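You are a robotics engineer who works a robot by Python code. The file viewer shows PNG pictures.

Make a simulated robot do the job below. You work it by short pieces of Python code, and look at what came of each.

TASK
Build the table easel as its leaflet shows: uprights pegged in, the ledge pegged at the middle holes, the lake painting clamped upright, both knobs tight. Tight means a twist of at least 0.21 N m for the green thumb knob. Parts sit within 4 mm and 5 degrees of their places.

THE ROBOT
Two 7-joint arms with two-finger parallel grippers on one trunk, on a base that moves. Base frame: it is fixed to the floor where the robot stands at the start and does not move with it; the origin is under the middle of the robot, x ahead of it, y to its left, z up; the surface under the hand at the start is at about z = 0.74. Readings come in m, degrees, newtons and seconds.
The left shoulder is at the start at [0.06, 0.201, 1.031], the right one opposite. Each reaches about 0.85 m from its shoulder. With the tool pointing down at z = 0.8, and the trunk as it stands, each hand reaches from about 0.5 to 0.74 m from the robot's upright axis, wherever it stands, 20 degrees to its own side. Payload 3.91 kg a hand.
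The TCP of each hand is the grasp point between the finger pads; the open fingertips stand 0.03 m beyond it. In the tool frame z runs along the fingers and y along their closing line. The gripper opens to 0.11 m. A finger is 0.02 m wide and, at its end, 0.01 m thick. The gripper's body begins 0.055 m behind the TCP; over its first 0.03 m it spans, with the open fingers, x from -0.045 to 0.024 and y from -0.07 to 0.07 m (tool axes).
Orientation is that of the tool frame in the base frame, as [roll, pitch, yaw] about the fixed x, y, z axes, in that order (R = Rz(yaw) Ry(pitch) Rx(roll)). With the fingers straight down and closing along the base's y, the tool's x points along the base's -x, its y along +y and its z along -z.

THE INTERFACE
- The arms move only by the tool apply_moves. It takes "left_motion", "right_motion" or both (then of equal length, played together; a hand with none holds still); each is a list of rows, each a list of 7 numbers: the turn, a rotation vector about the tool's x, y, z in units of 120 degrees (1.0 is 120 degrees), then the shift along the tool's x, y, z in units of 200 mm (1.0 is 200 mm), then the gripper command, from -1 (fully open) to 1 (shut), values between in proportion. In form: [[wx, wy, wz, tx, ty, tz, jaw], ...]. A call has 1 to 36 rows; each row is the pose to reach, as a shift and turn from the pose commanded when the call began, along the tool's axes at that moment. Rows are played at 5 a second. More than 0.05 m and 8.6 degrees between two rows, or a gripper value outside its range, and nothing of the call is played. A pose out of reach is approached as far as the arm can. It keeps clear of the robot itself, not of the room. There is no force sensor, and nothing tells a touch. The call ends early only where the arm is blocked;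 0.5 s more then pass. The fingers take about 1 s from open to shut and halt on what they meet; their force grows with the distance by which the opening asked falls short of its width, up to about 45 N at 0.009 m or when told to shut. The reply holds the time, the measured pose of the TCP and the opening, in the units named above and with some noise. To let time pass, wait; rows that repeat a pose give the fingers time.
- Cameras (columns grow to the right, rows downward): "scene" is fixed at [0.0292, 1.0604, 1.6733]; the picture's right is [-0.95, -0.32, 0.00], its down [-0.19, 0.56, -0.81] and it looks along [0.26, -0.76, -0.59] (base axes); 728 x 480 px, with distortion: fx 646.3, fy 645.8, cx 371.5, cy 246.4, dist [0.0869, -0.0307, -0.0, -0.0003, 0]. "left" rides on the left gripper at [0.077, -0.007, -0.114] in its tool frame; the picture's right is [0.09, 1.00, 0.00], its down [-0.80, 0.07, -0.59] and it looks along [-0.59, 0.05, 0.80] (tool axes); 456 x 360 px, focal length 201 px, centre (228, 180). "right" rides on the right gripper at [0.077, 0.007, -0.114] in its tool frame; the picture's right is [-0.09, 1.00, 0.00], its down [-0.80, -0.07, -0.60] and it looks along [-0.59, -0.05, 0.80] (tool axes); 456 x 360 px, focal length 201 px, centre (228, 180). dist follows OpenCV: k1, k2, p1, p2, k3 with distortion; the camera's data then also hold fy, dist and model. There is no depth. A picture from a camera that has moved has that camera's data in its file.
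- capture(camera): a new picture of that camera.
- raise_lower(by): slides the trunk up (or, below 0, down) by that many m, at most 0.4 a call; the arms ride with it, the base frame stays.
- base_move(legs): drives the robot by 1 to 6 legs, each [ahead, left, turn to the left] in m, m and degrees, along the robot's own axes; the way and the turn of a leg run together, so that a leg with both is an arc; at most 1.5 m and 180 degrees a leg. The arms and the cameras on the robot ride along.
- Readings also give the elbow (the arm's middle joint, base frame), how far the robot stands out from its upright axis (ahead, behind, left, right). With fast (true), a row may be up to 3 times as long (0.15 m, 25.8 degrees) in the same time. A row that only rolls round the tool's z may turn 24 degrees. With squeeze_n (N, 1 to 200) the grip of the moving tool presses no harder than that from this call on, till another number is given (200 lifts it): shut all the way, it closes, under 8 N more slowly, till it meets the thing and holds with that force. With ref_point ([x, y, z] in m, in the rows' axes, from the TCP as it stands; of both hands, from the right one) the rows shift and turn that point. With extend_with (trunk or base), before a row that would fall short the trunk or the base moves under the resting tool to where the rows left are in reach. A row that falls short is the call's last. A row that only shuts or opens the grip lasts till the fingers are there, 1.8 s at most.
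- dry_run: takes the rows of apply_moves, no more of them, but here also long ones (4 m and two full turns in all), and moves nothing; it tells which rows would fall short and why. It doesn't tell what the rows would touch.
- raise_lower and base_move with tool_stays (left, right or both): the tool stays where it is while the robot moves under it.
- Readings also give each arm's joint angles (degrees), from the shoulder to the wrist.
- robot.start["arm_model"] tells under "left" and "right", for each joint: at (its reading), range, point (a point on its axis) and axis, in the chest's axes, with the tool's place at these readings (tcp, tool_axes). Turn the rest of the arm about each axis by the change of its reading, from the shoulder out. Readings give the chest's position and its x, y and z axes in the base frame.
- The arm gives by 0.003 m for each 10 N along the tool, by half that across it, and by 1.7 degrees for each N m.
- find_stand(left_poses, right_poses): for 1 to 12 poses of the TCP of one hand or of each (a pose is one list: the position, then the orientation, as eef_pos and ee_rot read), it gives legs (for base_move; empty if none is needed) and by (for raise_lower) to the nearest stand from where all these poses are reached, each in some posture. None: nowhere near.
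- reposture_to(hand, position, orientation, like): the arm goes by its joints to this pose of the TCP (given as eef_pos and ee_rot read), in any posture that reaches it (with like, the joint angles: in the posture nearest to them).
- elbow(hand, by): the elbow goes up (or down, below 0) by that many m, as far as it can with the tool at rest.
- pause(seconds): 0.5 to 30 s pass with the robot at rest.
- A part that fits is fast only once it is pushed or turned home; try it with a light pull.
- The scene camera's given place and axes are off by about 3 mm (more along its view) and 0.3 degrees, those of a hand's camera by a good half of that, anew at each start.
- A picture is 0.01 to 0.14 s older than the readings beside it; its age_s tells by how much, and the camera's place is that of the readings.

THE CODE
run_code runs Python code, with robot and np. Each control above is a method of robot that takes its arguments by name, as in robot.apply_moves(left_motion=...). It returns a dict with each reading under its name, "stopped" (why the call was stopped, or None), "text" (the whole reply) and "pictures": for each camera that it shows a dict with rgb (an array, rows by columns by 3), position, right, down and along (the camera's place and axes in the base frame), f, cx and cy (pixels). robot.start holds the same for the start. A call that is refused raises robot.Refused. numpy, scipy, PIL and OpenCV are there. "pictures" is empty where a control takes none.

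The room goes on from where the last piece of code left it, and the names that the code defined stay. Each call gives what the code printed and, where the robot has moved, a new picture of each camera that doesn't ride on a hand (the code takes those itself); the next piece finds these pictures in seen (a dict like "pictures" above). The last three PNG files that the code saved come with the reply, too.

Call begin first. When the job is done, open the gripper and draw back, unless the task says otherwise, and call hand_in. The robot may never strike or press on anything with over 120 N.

Request:
begin()

```text
The code runs in /workdir/runs/start0.
clock: 0.0
left_eef_pos: [0.4394, -0.0777, 1.0517]
left_ee_rot: [179.9, -0.2, 180.0]
left_grip_width: 0.1099
left_joint angles: [-44.7, 41.9, -4.6, 73.5, -12.2, 78.3, 44.8]
left_elbow: [0.2188, 0.139, 1.3228]
right_eef_pos: [0.3682, -0.4439, 1.0892]
right_ee_rot: [180.0, -0.2, -180.0]
right_grip_width: 0.1101
right_joint angles: [31.4, 4.0, 7.9, 87.1, -19.1, 81.0, -21.8]
right_elbow: [0.082, -0.33, 1.3441]
trunk travel left (down, up): [-0.475, 0.115]
robot x, y, heading: [0.0004, -0.001, -0.0]
stands out: [0.492, 0.287, 0.298, 0.515]
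chest position: [0.0015, -0.001, 1.0299]
chest axes: [[1.0, 0.0, -0.0015], [0.0, 1.0, 0.0012], [0.0015, -0.0012, 1.0]]
at 0 s; pictures: scene
```

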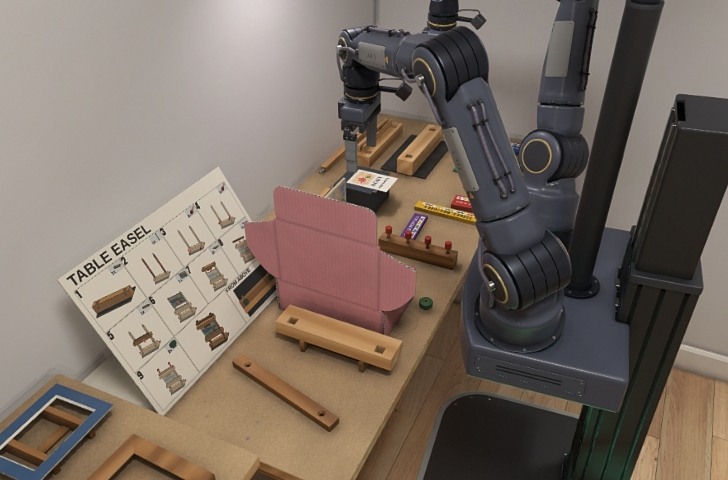

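```python
from PIL import Image
import cv2, json
def save(p,name,scale=1):
    im=Image.fromarray(p['rgb'])
    if scale!=1: im=im.resize((int(im.width*scale),int(im.height*scale)),Image.LANCZOS)
    im.save(name)
print(robot.start.keys())
print(robot.start['text'])
print(robot.start['arm_model'])
rl=robot.capture(camera='left'); rr=robot.capture(camera='right')
print(rl['text'])
print({k:v for k,v in rl['pictures']['left'].items() if k!='rgb'})
save(rl['pictures']['left'],'l.png',2); save(rr['pictures']['right'],'r.png',2)
save(robot.start['pictures']['scene'],'s.png',2)
print({k:v for k,v in robot.start['pictures']['scene'].items() if k!='rgb'})
print([m for m in dir(robot) if not m.startswith('_')])
```

```text
dict_keys(['stopped', 'text', 'clock', 'left_eef_pos', 'left_ee_rot', 'left_grip_width', 'left_joint angles', 'left_elbow', 'right_eef_pos', 'right_ee_rot', 'right_grip_width', 'right_joint angles', 'right_elbow', 'trunk travel left (down, up)', 'robot x, y, heading', 'stands out', 'chest position', 'chest axes', 'pictures', 'arm_model'])
clock: 0.0
left_eef_pos: [0.4394, -0.0777, 1.0517]
left_ee_rot: [179.9, -0.2, 180.0]
left_grip_width: 0.1099
left_joint angles: [-44.7, 41.9, -4.6, 73.5, -12.2, 78.3, 44.8]
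left_elbow: [0.2188, 0.139, 1.3228]
right_eef_pos: [0.3682, -0.4439, 1.0892]
right_ee_rot: [180.0, -0.2, -180.0]
right_grip_width: 0.1101
right_joint angles: [31.4, 4.0, 7.9, 87.1, -19.1, 81.0, -21.8]
right_elbow: [0.082, -0.33, 1.3441]
trunk travel left (down, up): [-0.475, 0.115]
robot x, y, heading: [0.0004, -0.001, -0.0]
stands out: [0.492, 0.287, 0.298, 0.515]
chest position: [0.0015, -0.001, 1.0299]
chest axes: [[1.0, 0.0, -0.0015], [0.0, 1.0, 0.0012], [0.0015, -0.0012, 1.0]]
{'left': {'at': [-44.71, 41.91, -4.62, 73.46, -12.21, 78.33, 44.82], 'range': [[-129.0, 129.0], [-84.0, 118.0], [-147.0, 147.0], [2.0, 152.0], [-164.0, 164.0], [-115.0, 115.0], [-172.0, 172.0]], 'point': [[0.0586, 0.1473, -0.151], [0.0584, 0.2026, 0.0001], [0.1064, 0.1839, 0.0874], [0.2184, 0.14, 0.2912], [0.2878, 0.0711, 0.2712], [0.4353, -0.0754, 0.2287], [0.4354, -0.0755, 0.1587]], 'axis': [[-0.0014, 0.344, 0.939], [0.7039, 0.6673, -0.2434], [-0.4734, 0.1852, -0.8612], [0.659, 0.7232, -0.2067], [-0.6951, 0.6905, 0.2], [0.7049, 0.7093, 0.0005], [-0.002, 0.0013, 1.0]], 'slides': [False, False, False, False, False, False, False], 'tcp': [0.4357, -0.0757, 0.0237], 'tool_axes': [[-1.0, 0.0, -0.002], [0.0, 1.0, -0.0013], [0.002, -0.0013, -1.0]]}, 'right': {'at': [31.36, 4.05, 7.89, 87.11, -19.11, 81.05, -21.84], 'range': [[-129.0, 129.0], [-84.0, 118.0], [-147.0, 147.0], [2.0, 152.0], [-164.0, 164.0], [-115.0, 115.0], [-172.0, 172.0]], 'point': [[0.0586, -0.1452, -0.1507], [0.0584, -0.2002, 0.0006], [0.0644, -0.2382, 0.0943], [0.0783, -0.3271, 0.3132], [0.1699, -0.3638, 0.2979], [0.3645, -0.4418, 0.2654], [0.3647, -0.4419, 0.1954]], 'axis': [[0.0014, 0.3418, -0.9398], [0.5199, 0.8025, 0.2927], [0.0589, -0.3755, 0.925], [0.398, 0.8586, 0.3232], [0.9173, -0.3676, -0.1532], [0.3719, 0.9283, -0.0003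], [0.0022, -0.0012, -1.0]], 'slides': [False, False, False, False, False, False, False], 'tcp': [0.365, -0.442, 0.0604], 'tool_axes': [[-1.0, -0.0001, -0.0022], [-0.0001, 1.0, -0.0012], [0.0022, -0.0012, -1.0]]}}
taken
{'position': array([ 0.3618, -0.084 ,  1.168 ]), 'right': array([-8.690e-02,  9.962e-01,  8.000e-04]), 'down': array([0.8018, 0.0694, 0.5935]), 'along': array([ 0.5912,  0.0522, -0.8049]), 'f': 200.9, 'cx': 228.0, 'cy': 180.0, 'age_s': 0.123}
{'position': array([0.0292, 1.0604, 1.6733]), 'right': array([-0.9462, -0.3235,  0.    ]), 'down': array([-0.1904,  0.557 , -0.8084]), 'along': array([ 0.2615, -0.7649, -0.5887]), 'f': 646.3, 'cx': 371.5, 'cy': 246.4, 'fy': 645.8, 'dist': array([ 0.0869, -0.0307, -0.    , -0.0003,  0.    ]), 'model': 'radial', 'age_s': 0.117}
['Refused', 'start']
at 0 s; pictures: l.png, r.png, s.png
```

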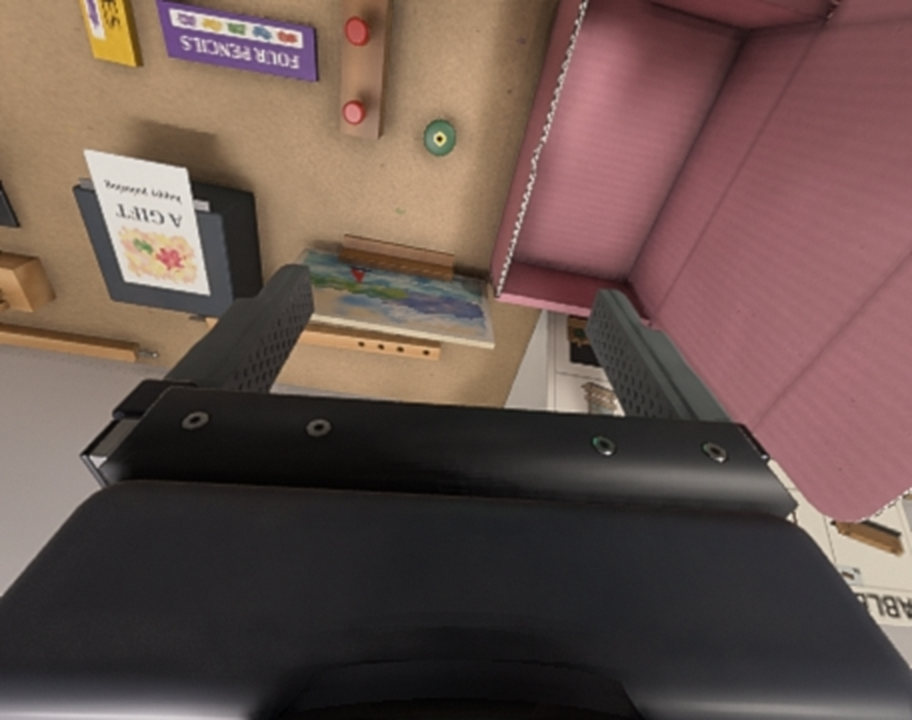

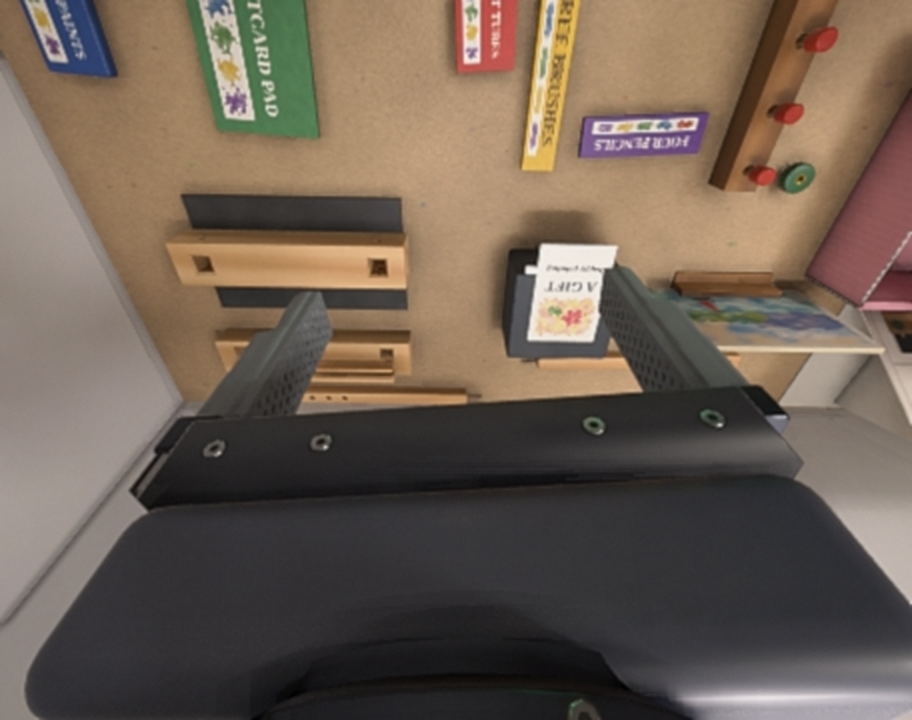

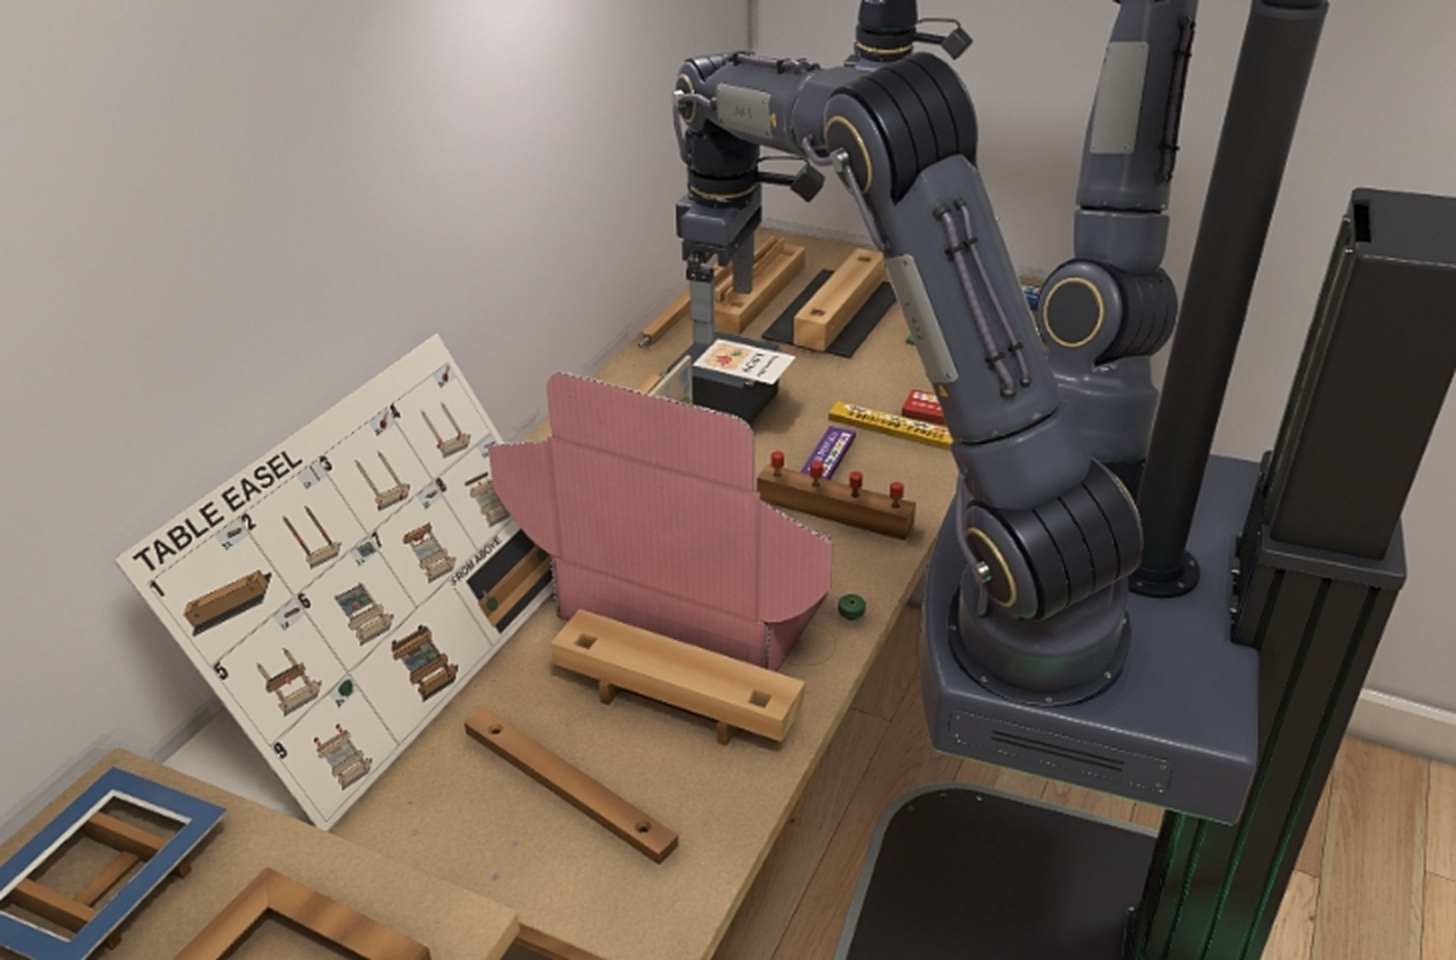

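```python
from scipy.spatial.transform import Rotation as Rot, Slerp
import time
S=dict(robot.start)
def upd(r):
    for k,v in r.items():
        if k not in('pictures','text'): S[k]=v
    if r.get('stopped'): print('STOPPED:',r['stopped'])
    return r
def RPY(r): return Rot.from_euler('xyz',r,degrees=True).as_matrix()
def toRPY(R): return Rot.from_matrix(R).as_euler('xyz',degrees=True)
def pose(h): return np.array(S[h+'_eef_pos'],float),RPY(S[h+'_ee_rot'])
def ray(p,u,v):
    if 'dist' in p and p.get('dist') is not None:
        K=np.array([[p['f'],0,p['cx']],[0,p.get('fy',p['f']),p['cy']],[0,0,1]])
        x,y=cv2.undistortPoints(np.array([[[u,v]]],float),K,np.array(p['dist'],float))[0,0]
    else: x=(u-p['cx'])/p['f']; y=(v-p['cy'])/p['f']
    d=x*np.array(p['right'])+y*np.array(p['down'])+np.array(p['along'])
    return np.array(p['position'],float),d/np.linalg.norm(d)
def onz(p,u,v,z):
    o,d=ray(p,u,v); return o+d*(z-o[2])/d[2]
def onplane(p,u,v,P,n):
    o,d=ray(p,u,v); n=np.array(n,float); return o+d*((np.array(P)-o)@n)/(d@n)
def proj(p,X):
    X=np.atleast_2d(np.array(X,float))-np.array(p['position'])
    c=np.stack([X@np.array(p['right']),X@np.array(p['down']),X@np.array(p['along'])],1)
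    x=c[:,0]/c[:,2];y=c[:,1]/c[:,2]
    if p.get('dist') is not None:
        k=p['dist'];r2=x*x+y*y;s=1+k[0]*r2+k[1]*r2*r2
        x,y=x*s+2*k[2]*x*y+k[3]*(r2+2*x*x),y*s+k[2]*(r2+2*y*y)+2*k[3]*x*y
    return np.stack([p['cx']+p['f']*x,p['cy']+p.get('fy',p['f'])*y],1)
def tri(obs):
    A=np.zeros((3,3));b=np.zeros(3);rs=[]
    for p,u,v in obs:
        o,d=ray(p,u,v);M=np.eye(3)-np.outer(d,d);A+=M;b+=M@o;rs.append((o,M))
    X=np.linalg.solve(A,b)
    return X,[round(float(np.linalg.norm(M@(X-o))),4) for o,M in rs]
np.set_printoptions(precision=4,suppress=True,linewidth=150)
sc0=robot.start['pictures']['scene']; L0=rl['pictures']['left']; R0=rr['pictures']['right']
for n,(u,v) in dict(leafBL=(326,828),leafBR=(552,598),knob=(851,606),bar1=(495,730),bar2=(643,827),tabedge1=(705,958),tabedge2=(920,600),tabfar=(770,228)).items():
    print(n,onz(sc0,u/2,v/2,0.74))
print('peg1',tri([(L0,355/2,112/2),(R0,762/2,175/2),(sc0,777/2,458/2)]))
print('peg2',tri([(L0,357/2,31/2),(R0,788/2,113/2),(sc0,817/2,468/2)]))
print('knob',tri([(L0,439/2,138/2),(R0,799/2,178/2)]))
print('pencil',tri([(L0,319/2,80/2),(R0,701/2,152/2)]))
print('hole',tri([(sc0,817/2,312/2),(R0,378/2,267/2)]))
print('hole',tri([(sc0,866/2,260/2),(R0,203/2,264/2)]))
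Image.fromarray(sc0['rgb'][150:430,40:300]).resize((1300,1400),Image.LANCZOS).save('a.png')
```

```text
leafBL [0.6319 0.4511 0.74  ]
leafBR [0.579 0.102 0.74 ]
knob [0.2639 0.0087 0.74  ]
bar1 [0.5453 0.2979 0.74  ]
bar2 [0.3634 0.3612 0.74  ]
tabedge1 [0.2646 0.4675 0.74  ]
tabedge2 [ 0.1949 -0.0257  0.74  ]
tabfar [ 0.6477 -0.8906  0.74  ]
peg1 (array([ 0.4009, -0.1597,  0.7964]), [0.0018, 0.0005, 0.0023])
peg2 (array([ 0.3507, -0.1553,  0.7965]), [0.0016, 0.0002, 0.0015])
knob (array([ 0.4169, -0.0943,  0.7583]), [0.0002, 0.0002])
pencil (array([ 0.3837, -0.1986,  0.7528]), [0.0008, 0.0008])
hole (array([ 0.463 , -0.5392,  0.7893]), [0.001, 0.001])
hole (array([ 0.4415, -0.7294,  0.7872]), [0.0008, 0.0008])
at 0 s; pictures: a.png
```

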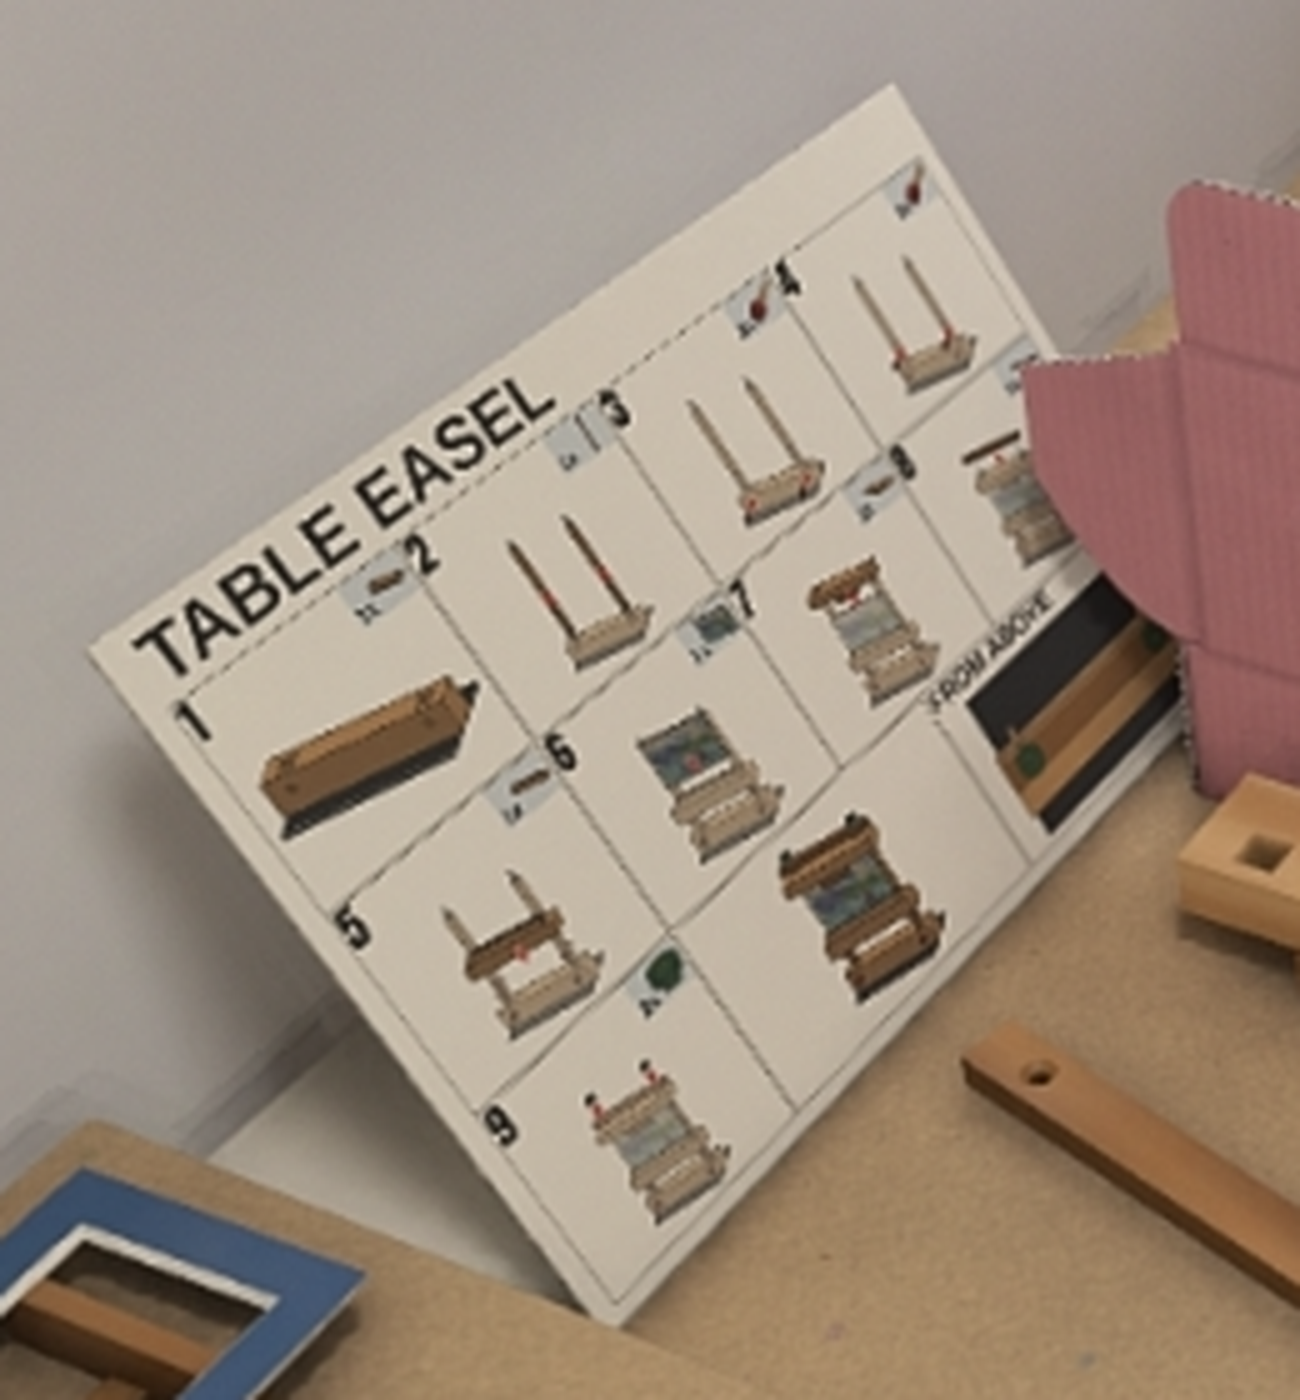

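```python
BL=onz(sc0,326/2,828/2,0.745); BR=onz(sc0,552/2,598/2,0.745)
e=(BR-BL)/np.linalg.norm(BR-BL)
TL=onplane(sc0,117/2,560/2,BL,e); print('TL',TL,np.linalg.norm(TL-BL))
up=(TL-BL)/np.linalg.norm(TL-BL); nrm=np.cross(e,up); print(e,up,nrm)
TR=onplane(sc0,438/2,335/2,BL,nrm); print('TR',TR,np.linalg.norm(TR-TL))
a=onz(sc0,558/2,617/2,0.745); b=onz(sc0,770/2,668/2,0.745); print(a,b)
ee=(b-a)/np.linalg.norm(b-a)
print(onplane(sc0,550/2,375/2,a,ee),onplane(sc0,752/2,420/2,b,ee))

CMD={h:pose(h) for h in('left','right')}
JAW={'left':-1.0,'right':-1.0}
def sync(h=None):
    for k in ([h] if h else ['left','right']): CMD[k]=pose(k)
def jaw_of(w): return float(np.clip(1-2*w/0.11,-1,1))
def mkrows(h,wps,step=0.03,astep=7.0):
    # wps: list of (pos,R,jaw) -> absolute list
    p0,R0_=CMD[h]; j0=JAW[h]; out=[]
    for w in wps:
        p=np.array(w[0],float) if w[0] is not None else p0; R=w[1] if w[1] is not None else R0_
        j=w[2] if len(w)>2 and w[2] is not None else j0
        rv=Rot.from_matrix(R0_.T@R).as_rotvec(); ang=np.degrees(np.linalg.norm(rv))
        a_=astep
        if ang>1 and np.linalg.norm(rv[:2])<1e-4 and np.linalg.norm(p-p0)<1e-5 and astep>=7: a_=20
        n=max(1,int(np.ceil(np.linalg.norm(p-p0)/step-1e-6)),int(np.ceil(ang/a_-1e-6)))
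        for i in range(1,n+1):
            t=i/n; out.append((p0+(p-p0)*t,R0_@Rot.from_rotvec(rv*t).as_matrix(),j))
        p0,R0_,j0=p,R,j
    return out
def rel(h,ab):
    p0,R0_=CMD[h]
    return [list(np.degrees(Rot.from_matrix(R0_.T@R).as_rotvec())/120)+list(R0_.T@(p-p0)/0.2)+[float(j)] for p,R,j in ab]
def err(h):
    p,R=pose(h); pc,Rc=CMD[h]
    return (p-pc)*1000,np.degrees(Rot.from_matrix(R@Rc.T).as_rotvec())
def status(h):
    e,a=err(h)
    print(h,'pos',np.array(S[h+'_eef_pos']),'rpy',S[h+'_ee_rot'],'w',S[h+'_grip_width'],'err mm',e.round(1),'deg',a.round(1),'q',S[h+'_joint angles'])
def play(h,ab,quiet=False,**kw):
    for i in range(0,len(ab),36):
        ch=ab[i:i+36]
        r=upd(robot.apply_moves(**{h+'_motion':[[float(x) for x in row] for row in rel(h,ch)]},**kw))
        S['last']=r
        CMD[h]=(ch[-1][0].copy(),ch[-1][1].copy()); JAW[h]=ch[-1][2]
        e,a=err(h)
        if r.get('stopped') or np.linalg.norm(e)>12 or np.linalg.norm(a)>4:
            print('!! deviation',e,a); print(r['text']); sync(h); return False
    if not quiet: status(h)
    return True
def go(h,p=None,R=None,j=None,step=0.03,astep=7.0,quiet=False,**kw):
    return play(h,mkrows(h,[(p,R,j)],step,astep),quiet,**kw)
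def path(h,wps,step=0.03,astep=7.0,quiet=False,**kw):
    return play(h,mkrows(h,wps,step,astep),quiet,**kw)
def dry(h,wps):
    ab=mkrows(h,wps,0.1,20)
    r=robot.dry_run(**{h+'_motion':[[float(x) for x in row] for row in rel(h,ab)]}); print(r['text']); return r
def grip(h,w,**kw):
    j=jaw_of(w); return play(h,[(CMD[h][0],CMD[h][1],j)]*2,**kw)
def Rz(a): return Rot.from_euler('z',a,degrees=True).as_matrix()
def Ry(a): return Rot.from_euler('y',a,degrees=True).as_matrix()
def Rx(a): return Rot.from_euler('x',a,degrees=True).as_matrix()
DOWN=np.diag([-1.,1,-1])
def ori(yaw=0,tilt=0,roll=0):
    # tilt>0: fingers swing forward (to the yawed +x)
    return Rz(yaw)@Ry(-tilt)@DOWN@Rz(roll)
PICS={}
def cap(h,name=None,scale=2,flip=True,show=True):
    r=robot.capture(camera=h); p=r['pictures'][h]
    name=name or h; PICS[name]=p
    if show:
        im=Image.fromarray(p['rgb'])
        if flip and h!='scene': im=im.rotate(180)
        im.resize((int(im.width*scale),int(im.height*scale)),Image.BICUBIC).save(name+'.png')
    return p
def uv(U,V,scale=2):
    # pixel of the flipped, scaled picture -> raw pixel (continuous, corner origin)
    return 456-U/scale,360-V/scale
print(ori(0,40)[:,2])
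dry('left',[([0.44,-0.078,1.17],None),([0.44,0.28,1.17],ori(-9,30)),([0.47,0.3,1.05],ori(-9,45))])
```

```text
TL [0.788  0.4303 0.992 ] 0.29488105221288613
[-0.1498 -0.9887 -0.    ] [ 0.5403 -0.0819  0.8375] [-0.828   0.1255  0.5464]
TR [0.7282 0.0162 0.9964] 0.41835174253789853
[0.5563 0.1334 0.745 ] [0.3164 0.1347 0.745 ]
[0.5561 0.097  1.0266] [0.3167 0.1962 1.0855]
[ 0.6428  0.     -0.766 ]
every row is in reach
at 0 s; pictures: scene
```

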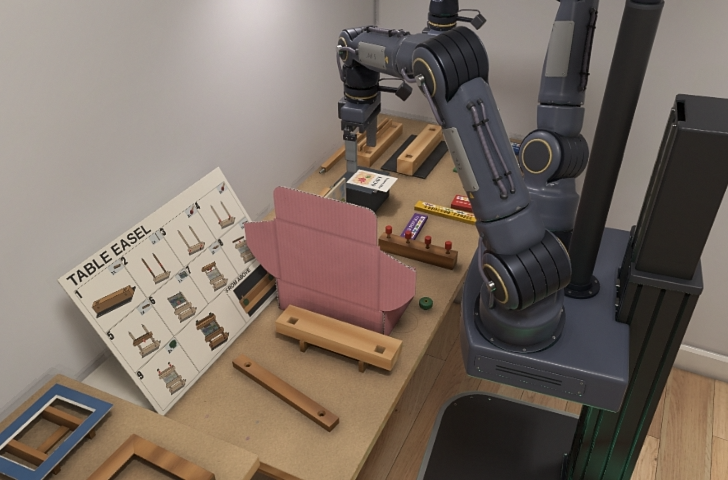

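```python
go('left',[0.44,-0.078,1.2],ori(0,0))
cap('left','L1')
go('left',[0.48,0.30,1.2],ori(-9,25))
cap('left','L2')
```

```text
left pos [ 0.4408 -0.0795  1.2022] rpy [179.9, -0.2, 180.0] w 0.1099 err mm [ 0.8 -1.5  2.2] deg [ 0.1  0.2 -0. ] q [-47.6, 43.5, -4.1, 44.1, -11.9, 106.4, 42.3]
left pos [0.4758 0.2996 1.2009] rpy [179.9, 25.0, 171.1] w 0.1099 err mm [-4.2 -0.4  0.9] deg [ 0.1 -0.   0.1] q [-18.2, 3.5, -16.2, 80.2, -15.2, 72.0, -9.5]
at 6 s; pictures: scene, L1.png, L2.png
```

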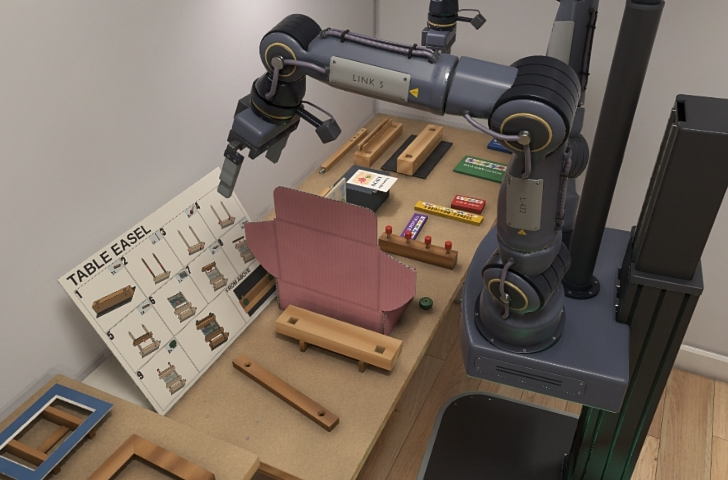

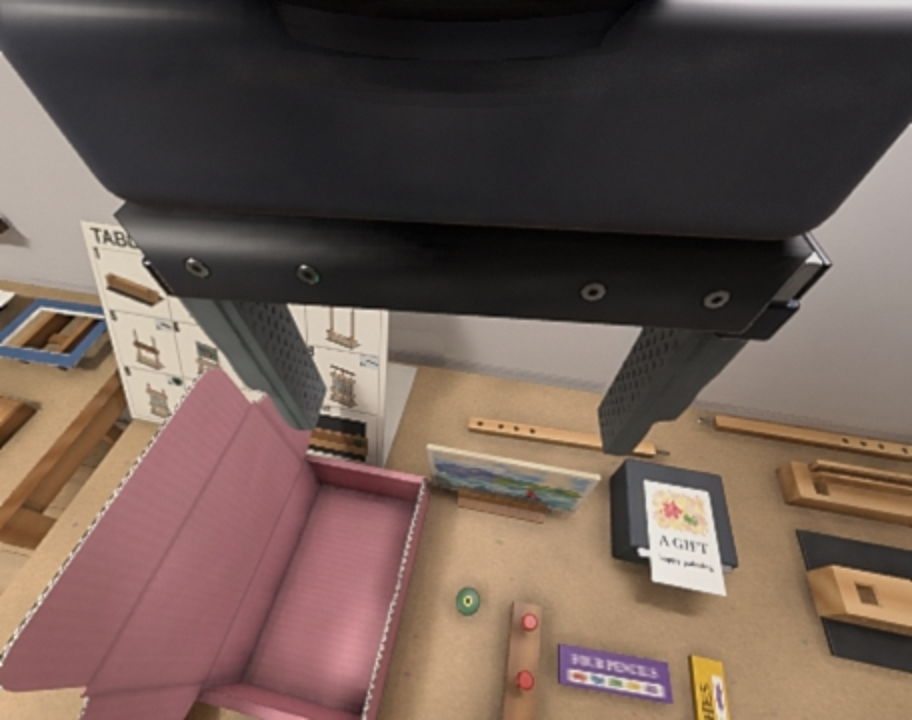

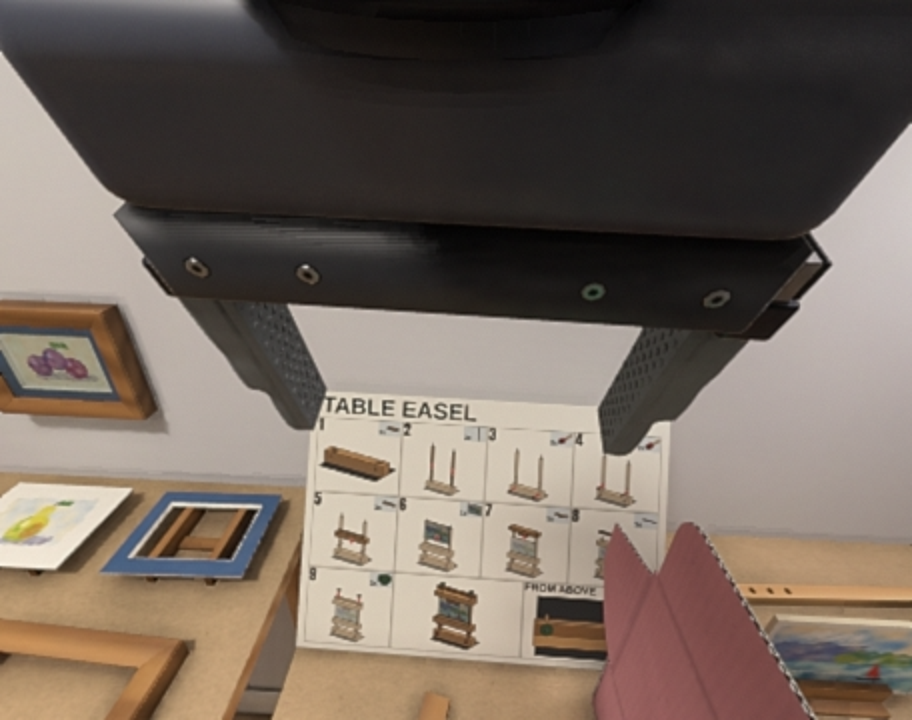

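```python
CAMOFF={'left':np.array([0.077,-0.007,-0.114]),'right':np.array([0.077,0.007,-0.114])}
def rectify(p,O,ex,ey,w,h,res=0.0003,interp=cv2.INTER_CUBIC):
    xs=np.arange(0,w,res);ys=np.arange(0,h,res)
    X=O+xs[None,:,None]*ex+ys[:,None,None]*ey
    q=proj(p,X.reshape(-1,3)).reshape(len(ys),len(xs),2).astype(np.float32)-0.5
    return cv2.remap(p['rgb'],q[...,0],q[...,1],interp)
def capavg(h,name,n=4,show=True,scale=2):
    ps=[robot.capture(camera=h)['pictures'][h] for i in range(n)]
    p=dict(ps[-1]); p['rgb']=np.mean([q['rgb'].astype(float) for q in ps],0).round().astype(np.uint8)
    for k in('position','right','down','along'): p[k]=np.mean([q[k] for q in ps],0)
    PICS[name]=p
    if show:
        im=Image.fromarray(p['rgb'])
        if h!='scene': im=im.rotate(180)
        im.resize((int(im.width*scale),int(im.height*scale)),Image.BICUBIC).save(name+'.png')
    return p
eL=e.copy(); upL=up.copy(); nL=nrm.copy()
p=PICS['L2']
print(tri([(sc0,326/2,828/2),(p,*uv(297,645))]), tri([(sc0,438/2,335/2),(p,*uv(671,413))]))
R=ori(-9,42)
T=BL+eL*0.12+upL*0.2
tp=T+nL*0.2-R@CAMOFF['left']; print(tp)
go('left',tp,R)
p=capavg('left','L3')
Image.fromarray(rectify(p,TL,eL,-upL,0.42,0.3)).save('a.png')
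```

```text
(array([0.6243, 0.4578, 0.7499]), [0.001, 0.001]) (array([0.7301, 0.0136, 0.9956]), [0.0009, 0.0009])
[0.6861 0.3305 0.9886]
left pos [0.6835 0.3313 0.9915] rpy [-179.9, 42.3, 171.0] w 0.1099 err mm [-2.6  0.8  2.9] deg [-0.1 -0.3 -0.1] q [7.3, 37.6, -7.8, 73.3, 8.9, 26.5, -34.8]
at 9 s; pictures: scene, L3.png, a.png
```

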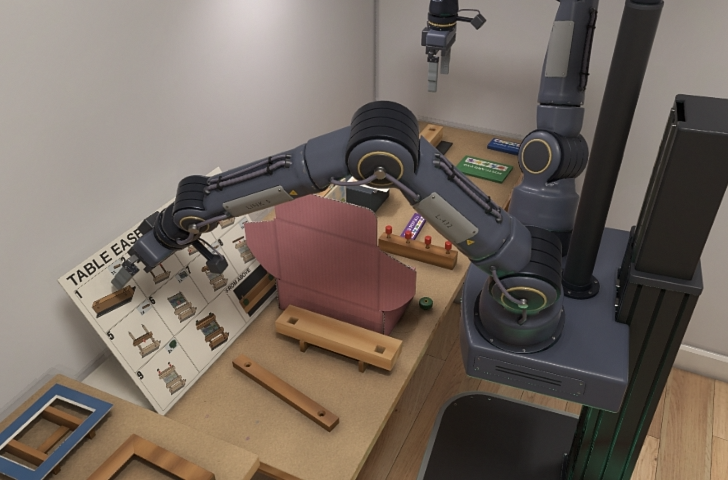

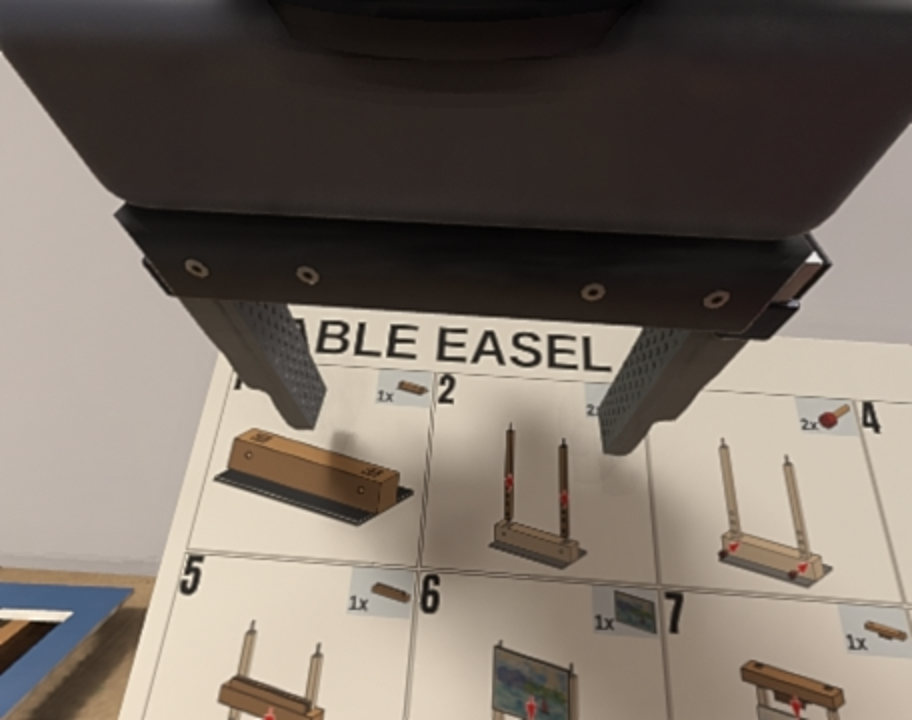

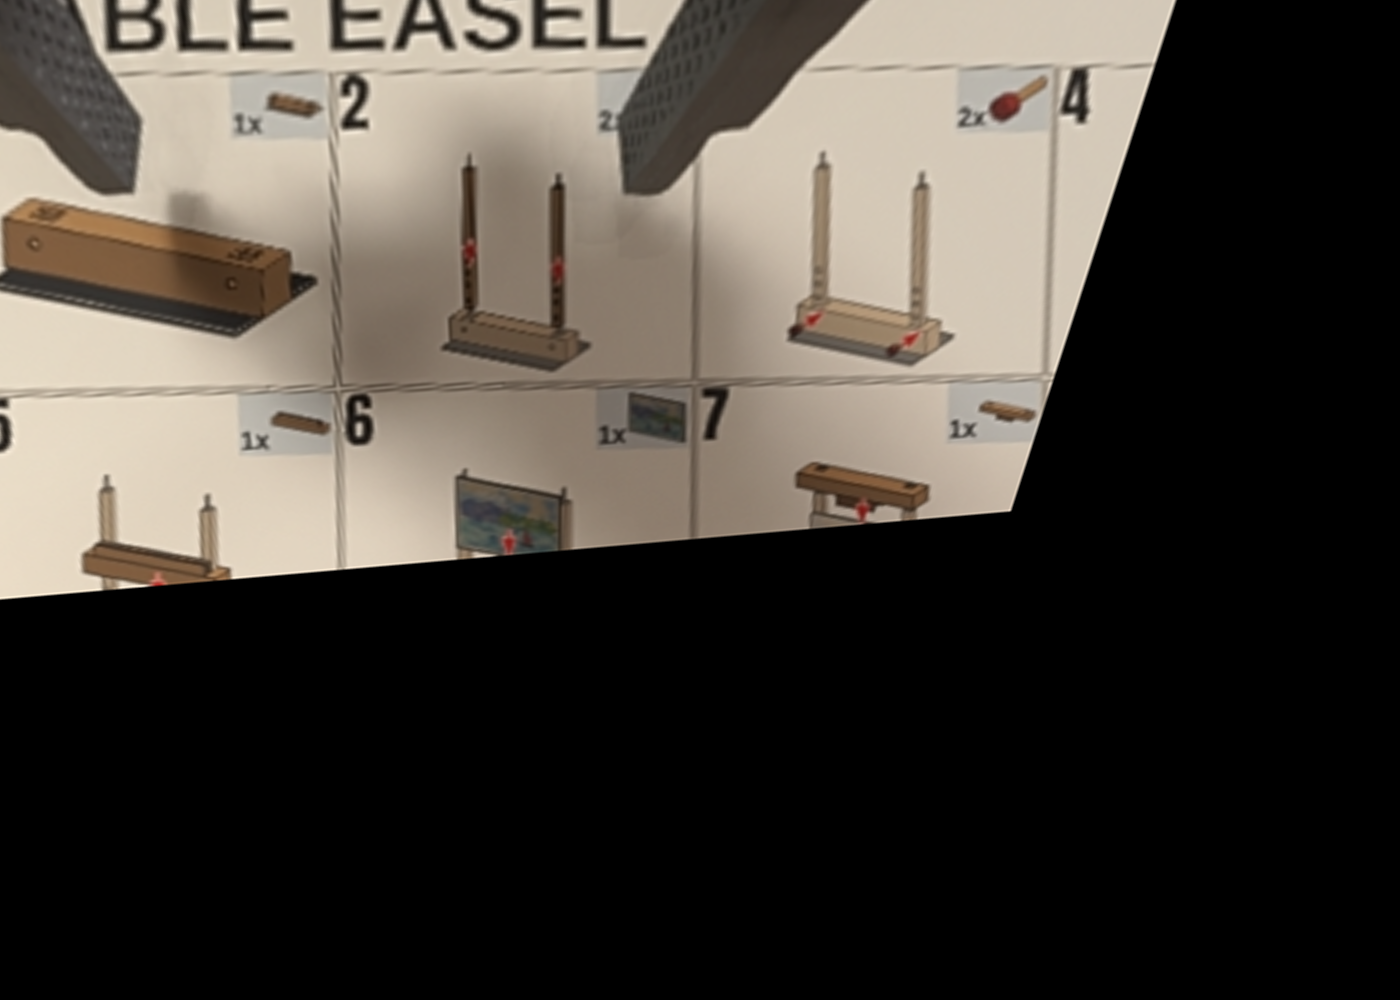

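```python
print(S['left_elbow'],S['chest position'])
print(tri([(sc0,555/2,374/2),(PICS['L1'],*uv(213,370)),(PICS['L2'],*uv(690,523))]))
print(tri([(sc0,748/2,415/2),(PICS['L1'],*uv(3,665))]))
print(tri([(sc0,491/2,447/2),(PICS['L1'],*uv(265,396)),(PICS['L2'],*uv(618,523))]))
```

```text
[0.2649, 0.3174, 1.2721] [0.0018, 0.0002, 1.0309]
(array([0.533 , 0.1286, 1.0496]), [0.0005, 0.0011, 0.0006])
(array([0.3373, 0.1473, 1.0567]), [0.0006, 0.0006])
(array([0.5893, 0.1385, 0.9611]), [0.0149, 0.025, 0.0149])
at 9 s; pictures: none, as the robot has not moved
```

```python
R=ori(-9,42)
for nm,(a,b) in dict(L4=(0.12,0.125),L5=(0.13,0.05)).items():
    T=BL+eL*a+upL*b
    go('left',T+nL*0.2-R@CAMOFF['left'],R); print(S['left_elbow'])
    p=capavg('left',nm,show=False)
Image.fromarray(rectify(PICS['L4'],TL-upL*0.09-eL*0.01,eL,-upL,0.33,0.13,0.0002)).save('a.png')
Image.fromarray(rectify(PICS['L5'],TL-upL*0.17-eL*0.01,eL,-upL,0.33,0.13,0.0002)).save('b.png')
```

```text
left pos [0.6435 0.3361 0.9274] rpy [-179.9, 42.4, 171.0] w 0.1099 err mm [-2.1 -0.5  1.6] deg [-0.1 -0.4 -0.1] q [16.0, 36.7, -0.5, 86.4, 11.0, 14.0, -42.7]
[0.2526, 0.3466, 1.266]
left pos [0.6015 0.3336 0.8635] rpy [-180.0, 42.3, 171.0] w 0.1099 err mm [-2.1  0.7  0.5] deg [-0.  -0.3 -0. ] q [27.1, 39.3, 9.6, 97.1, 10.1, 1.3, -48.9]
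[0.2527, 0.3809, 1.2446]
at 11 s; pictures: scene, a.png, b.png
```

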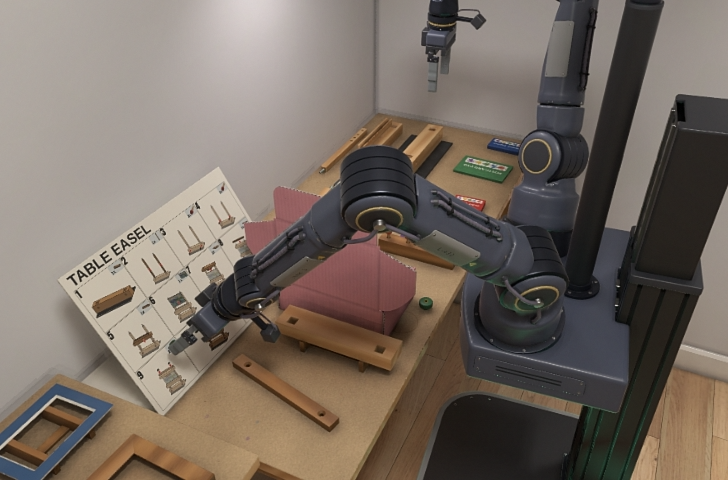

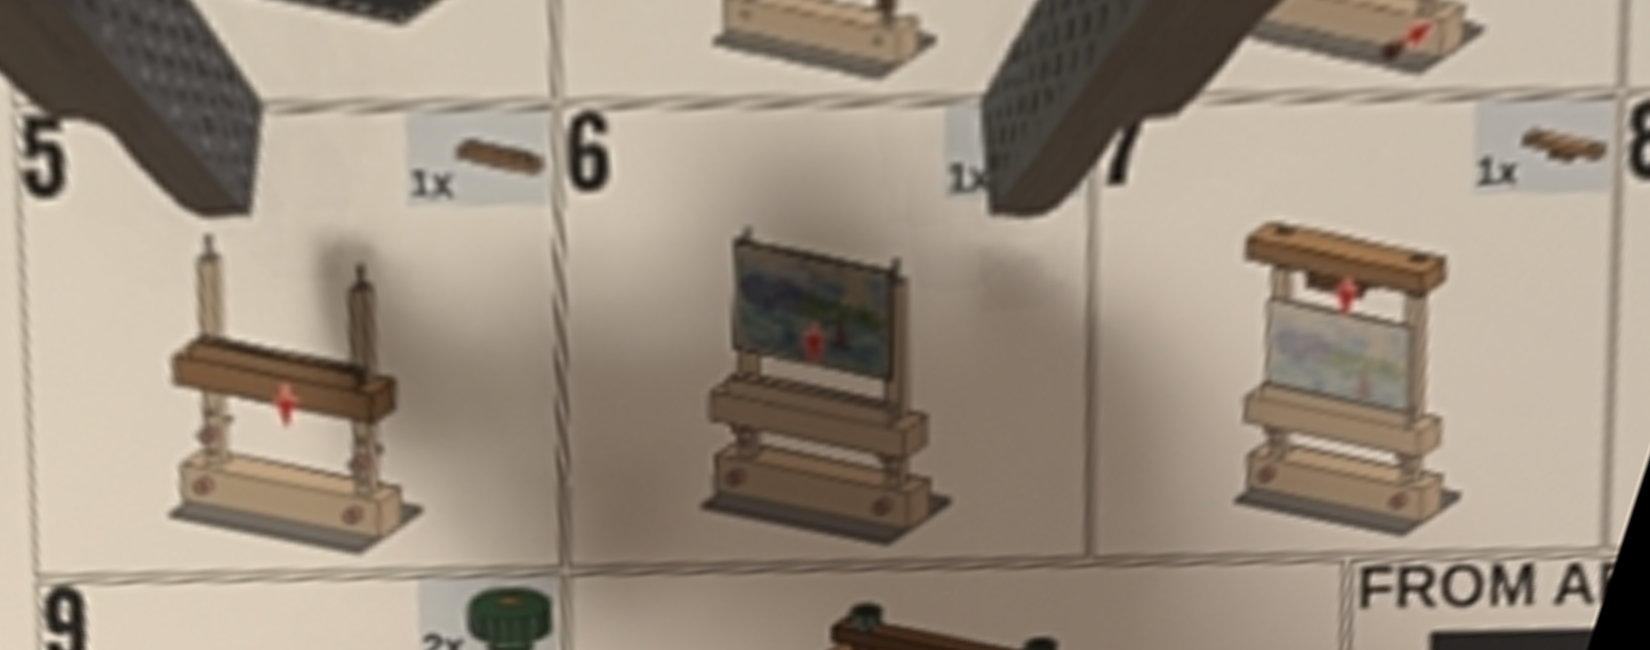

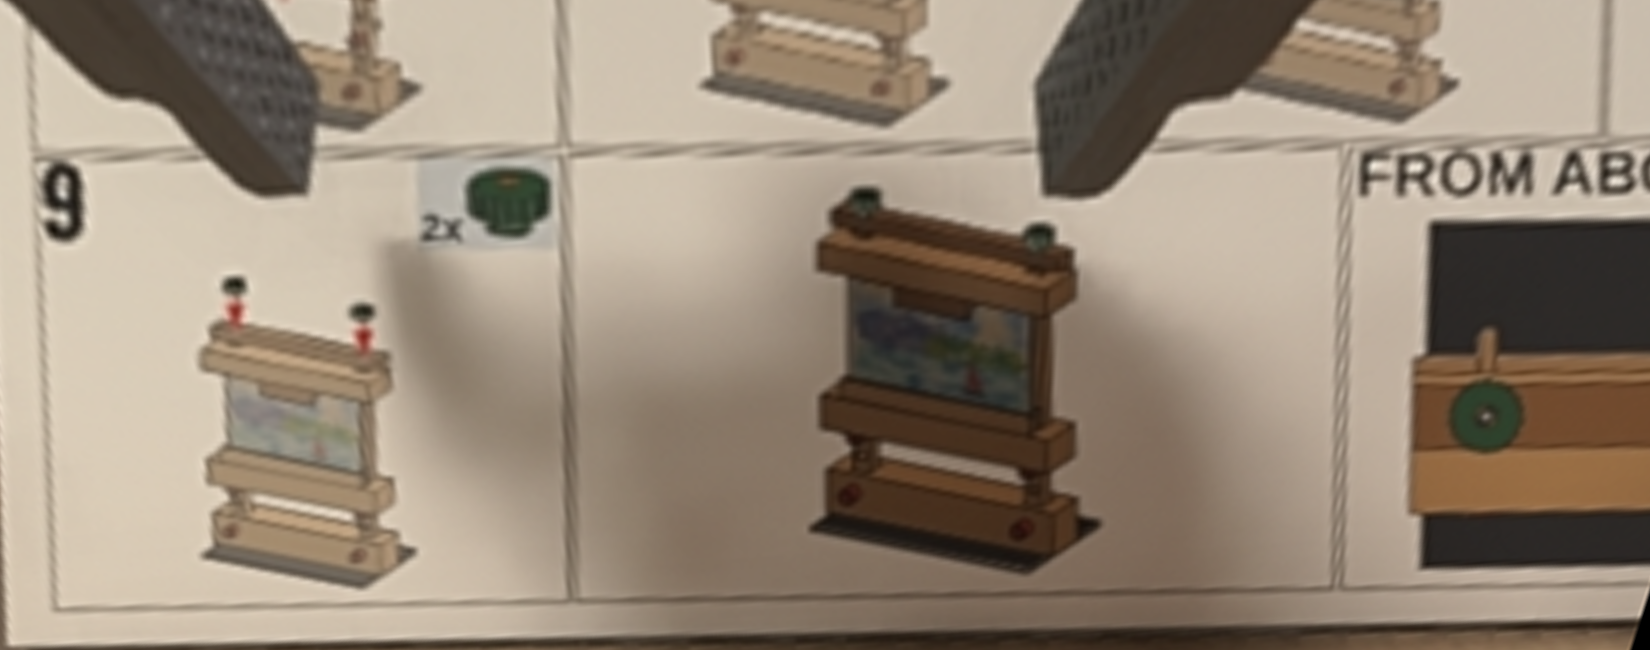

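```python
go('left',[0.655,0.33,1.0],ori(-9,42))
go('left',[0.655,0.27,1.0],ori(-28,42)); print(S['left_elbow'])
p=capavg('left','L6',n=6)
Image.fromarray(rectify(PICS['L6'],TL-upL*0.0+eL*0.19,eL,-upL,0.25,0.22,0.0002)).save('a.png')
```

```text
left pos [0.6534 0.3309 1.0024] rpy [-179.9, 42.2, 171.0] w 0.1099 err mm [-1.6  0.9  2.4] deg [-0.1 -0.2 -0.1] q [5.7, 32.1, -10.2, 80.7, 11.7, 25.0, -37.6]
left pos [0.6526 0.2705 1.002 ] rpy [179.9, 41.9, 152.0] w 0.1099 err mm [-2.4  0.5  2. ] deg [0.1 0.1 0.1] q [11.3, 33.8, 2.0, 78.6, 12.9, 32.6, -53.2]
[0.2477, 0.3331, 1.282]
at 13 s; pictures: scene, L6.png, a.png
```

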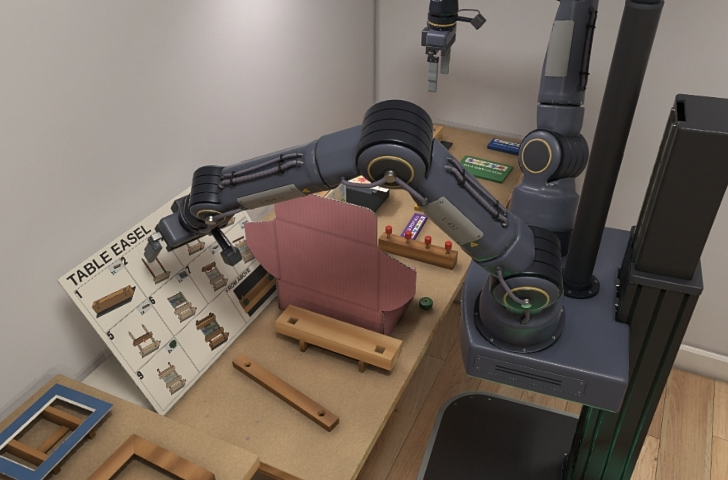

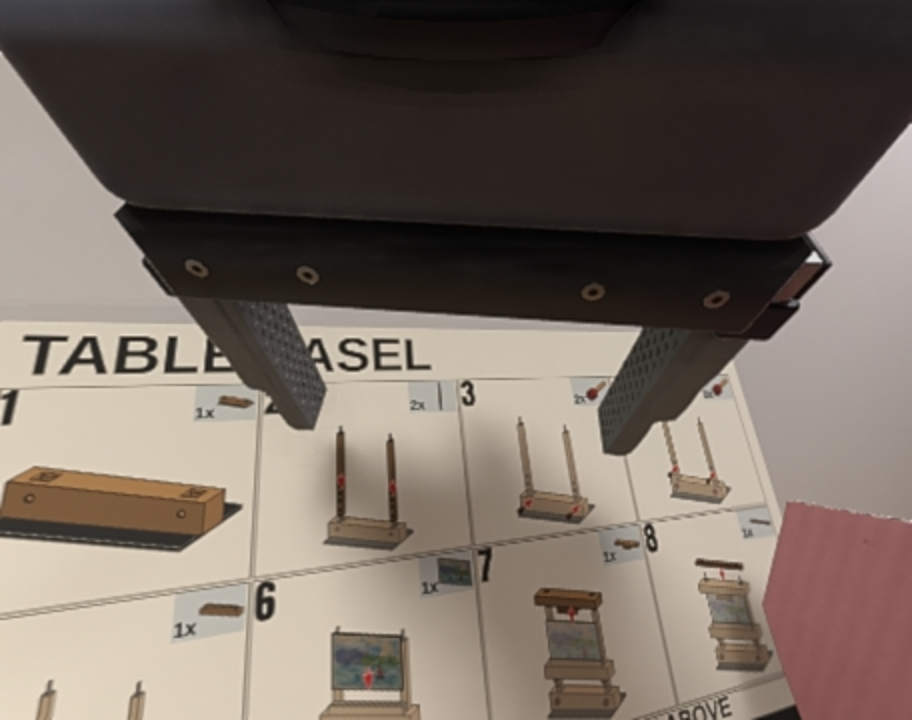

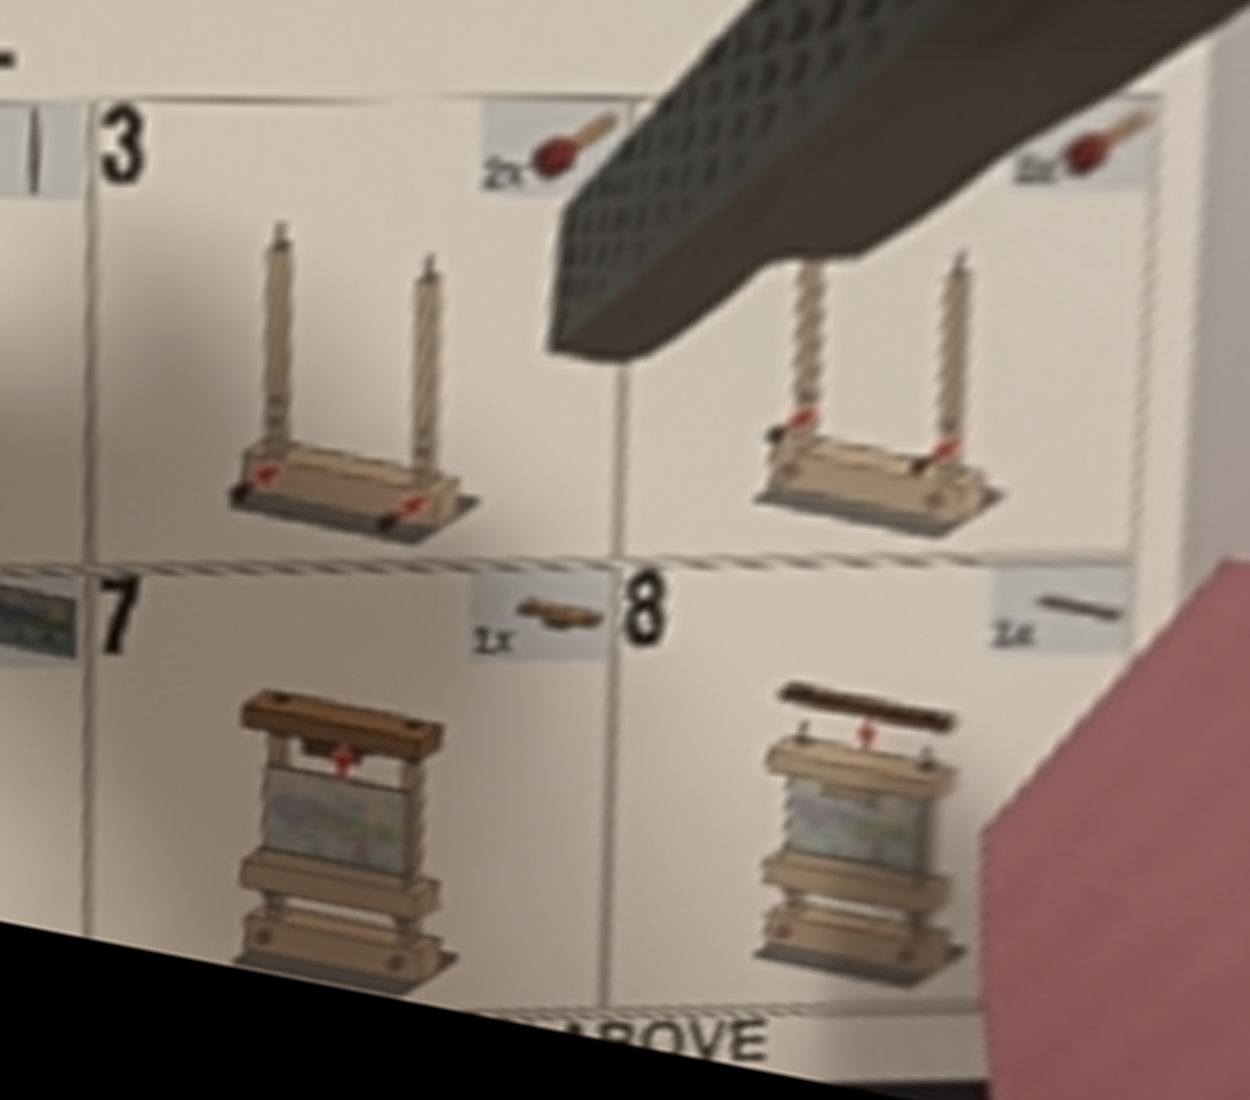

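```python
go('left',[0.55,0.32,1.02],ori(-9,20))
go('left',[0.47,0.32,0.97],ori(0,-10)); print(S['left_elbow'])
capavg('left','L7',n=3)
go('left',[0.45,0.34,0.93],ori(-60,0)); print(S['left_elbow'])
capavg('left','L8',n=3)
```

```text
left pos [0.547  0.321  1.0196] rpy [179.9, 20.4, 171.1] w 0.1099 err mm [-3.   1.  -0.4] deg [ 0.  -0.4  0.1] q [-6.2, 22.3, -19.6, 87.3, -6.0, 48.4, -19.9]
left pos [0.4662 0.3217 0.9704] rpy [179.9, -9.8, 179.9] w 0.1099 err mm [-3.8  1.7  0.4] deg [ 0.1 -0.2 -0.1] q [-8.5, 29.6, -24.5, 85.8, -10.3, 72.3, -8.3]
[0.2236, 0.2794, 1.315]
left pos [0.4497 0.3406 0.9311] rpy [179.7, 0.2, 120.0] w 0.1099 err mm [-0.3  0.6  1.1] deg [-0.  -0.4  0. ] q [4.3, 23.6, -12.4, 98.7, -17.6, 53.7, -65.6]
[0.1942, 0.3173, 1.318]
at 18 s; pictures: scene, L7.png, L8.png
```

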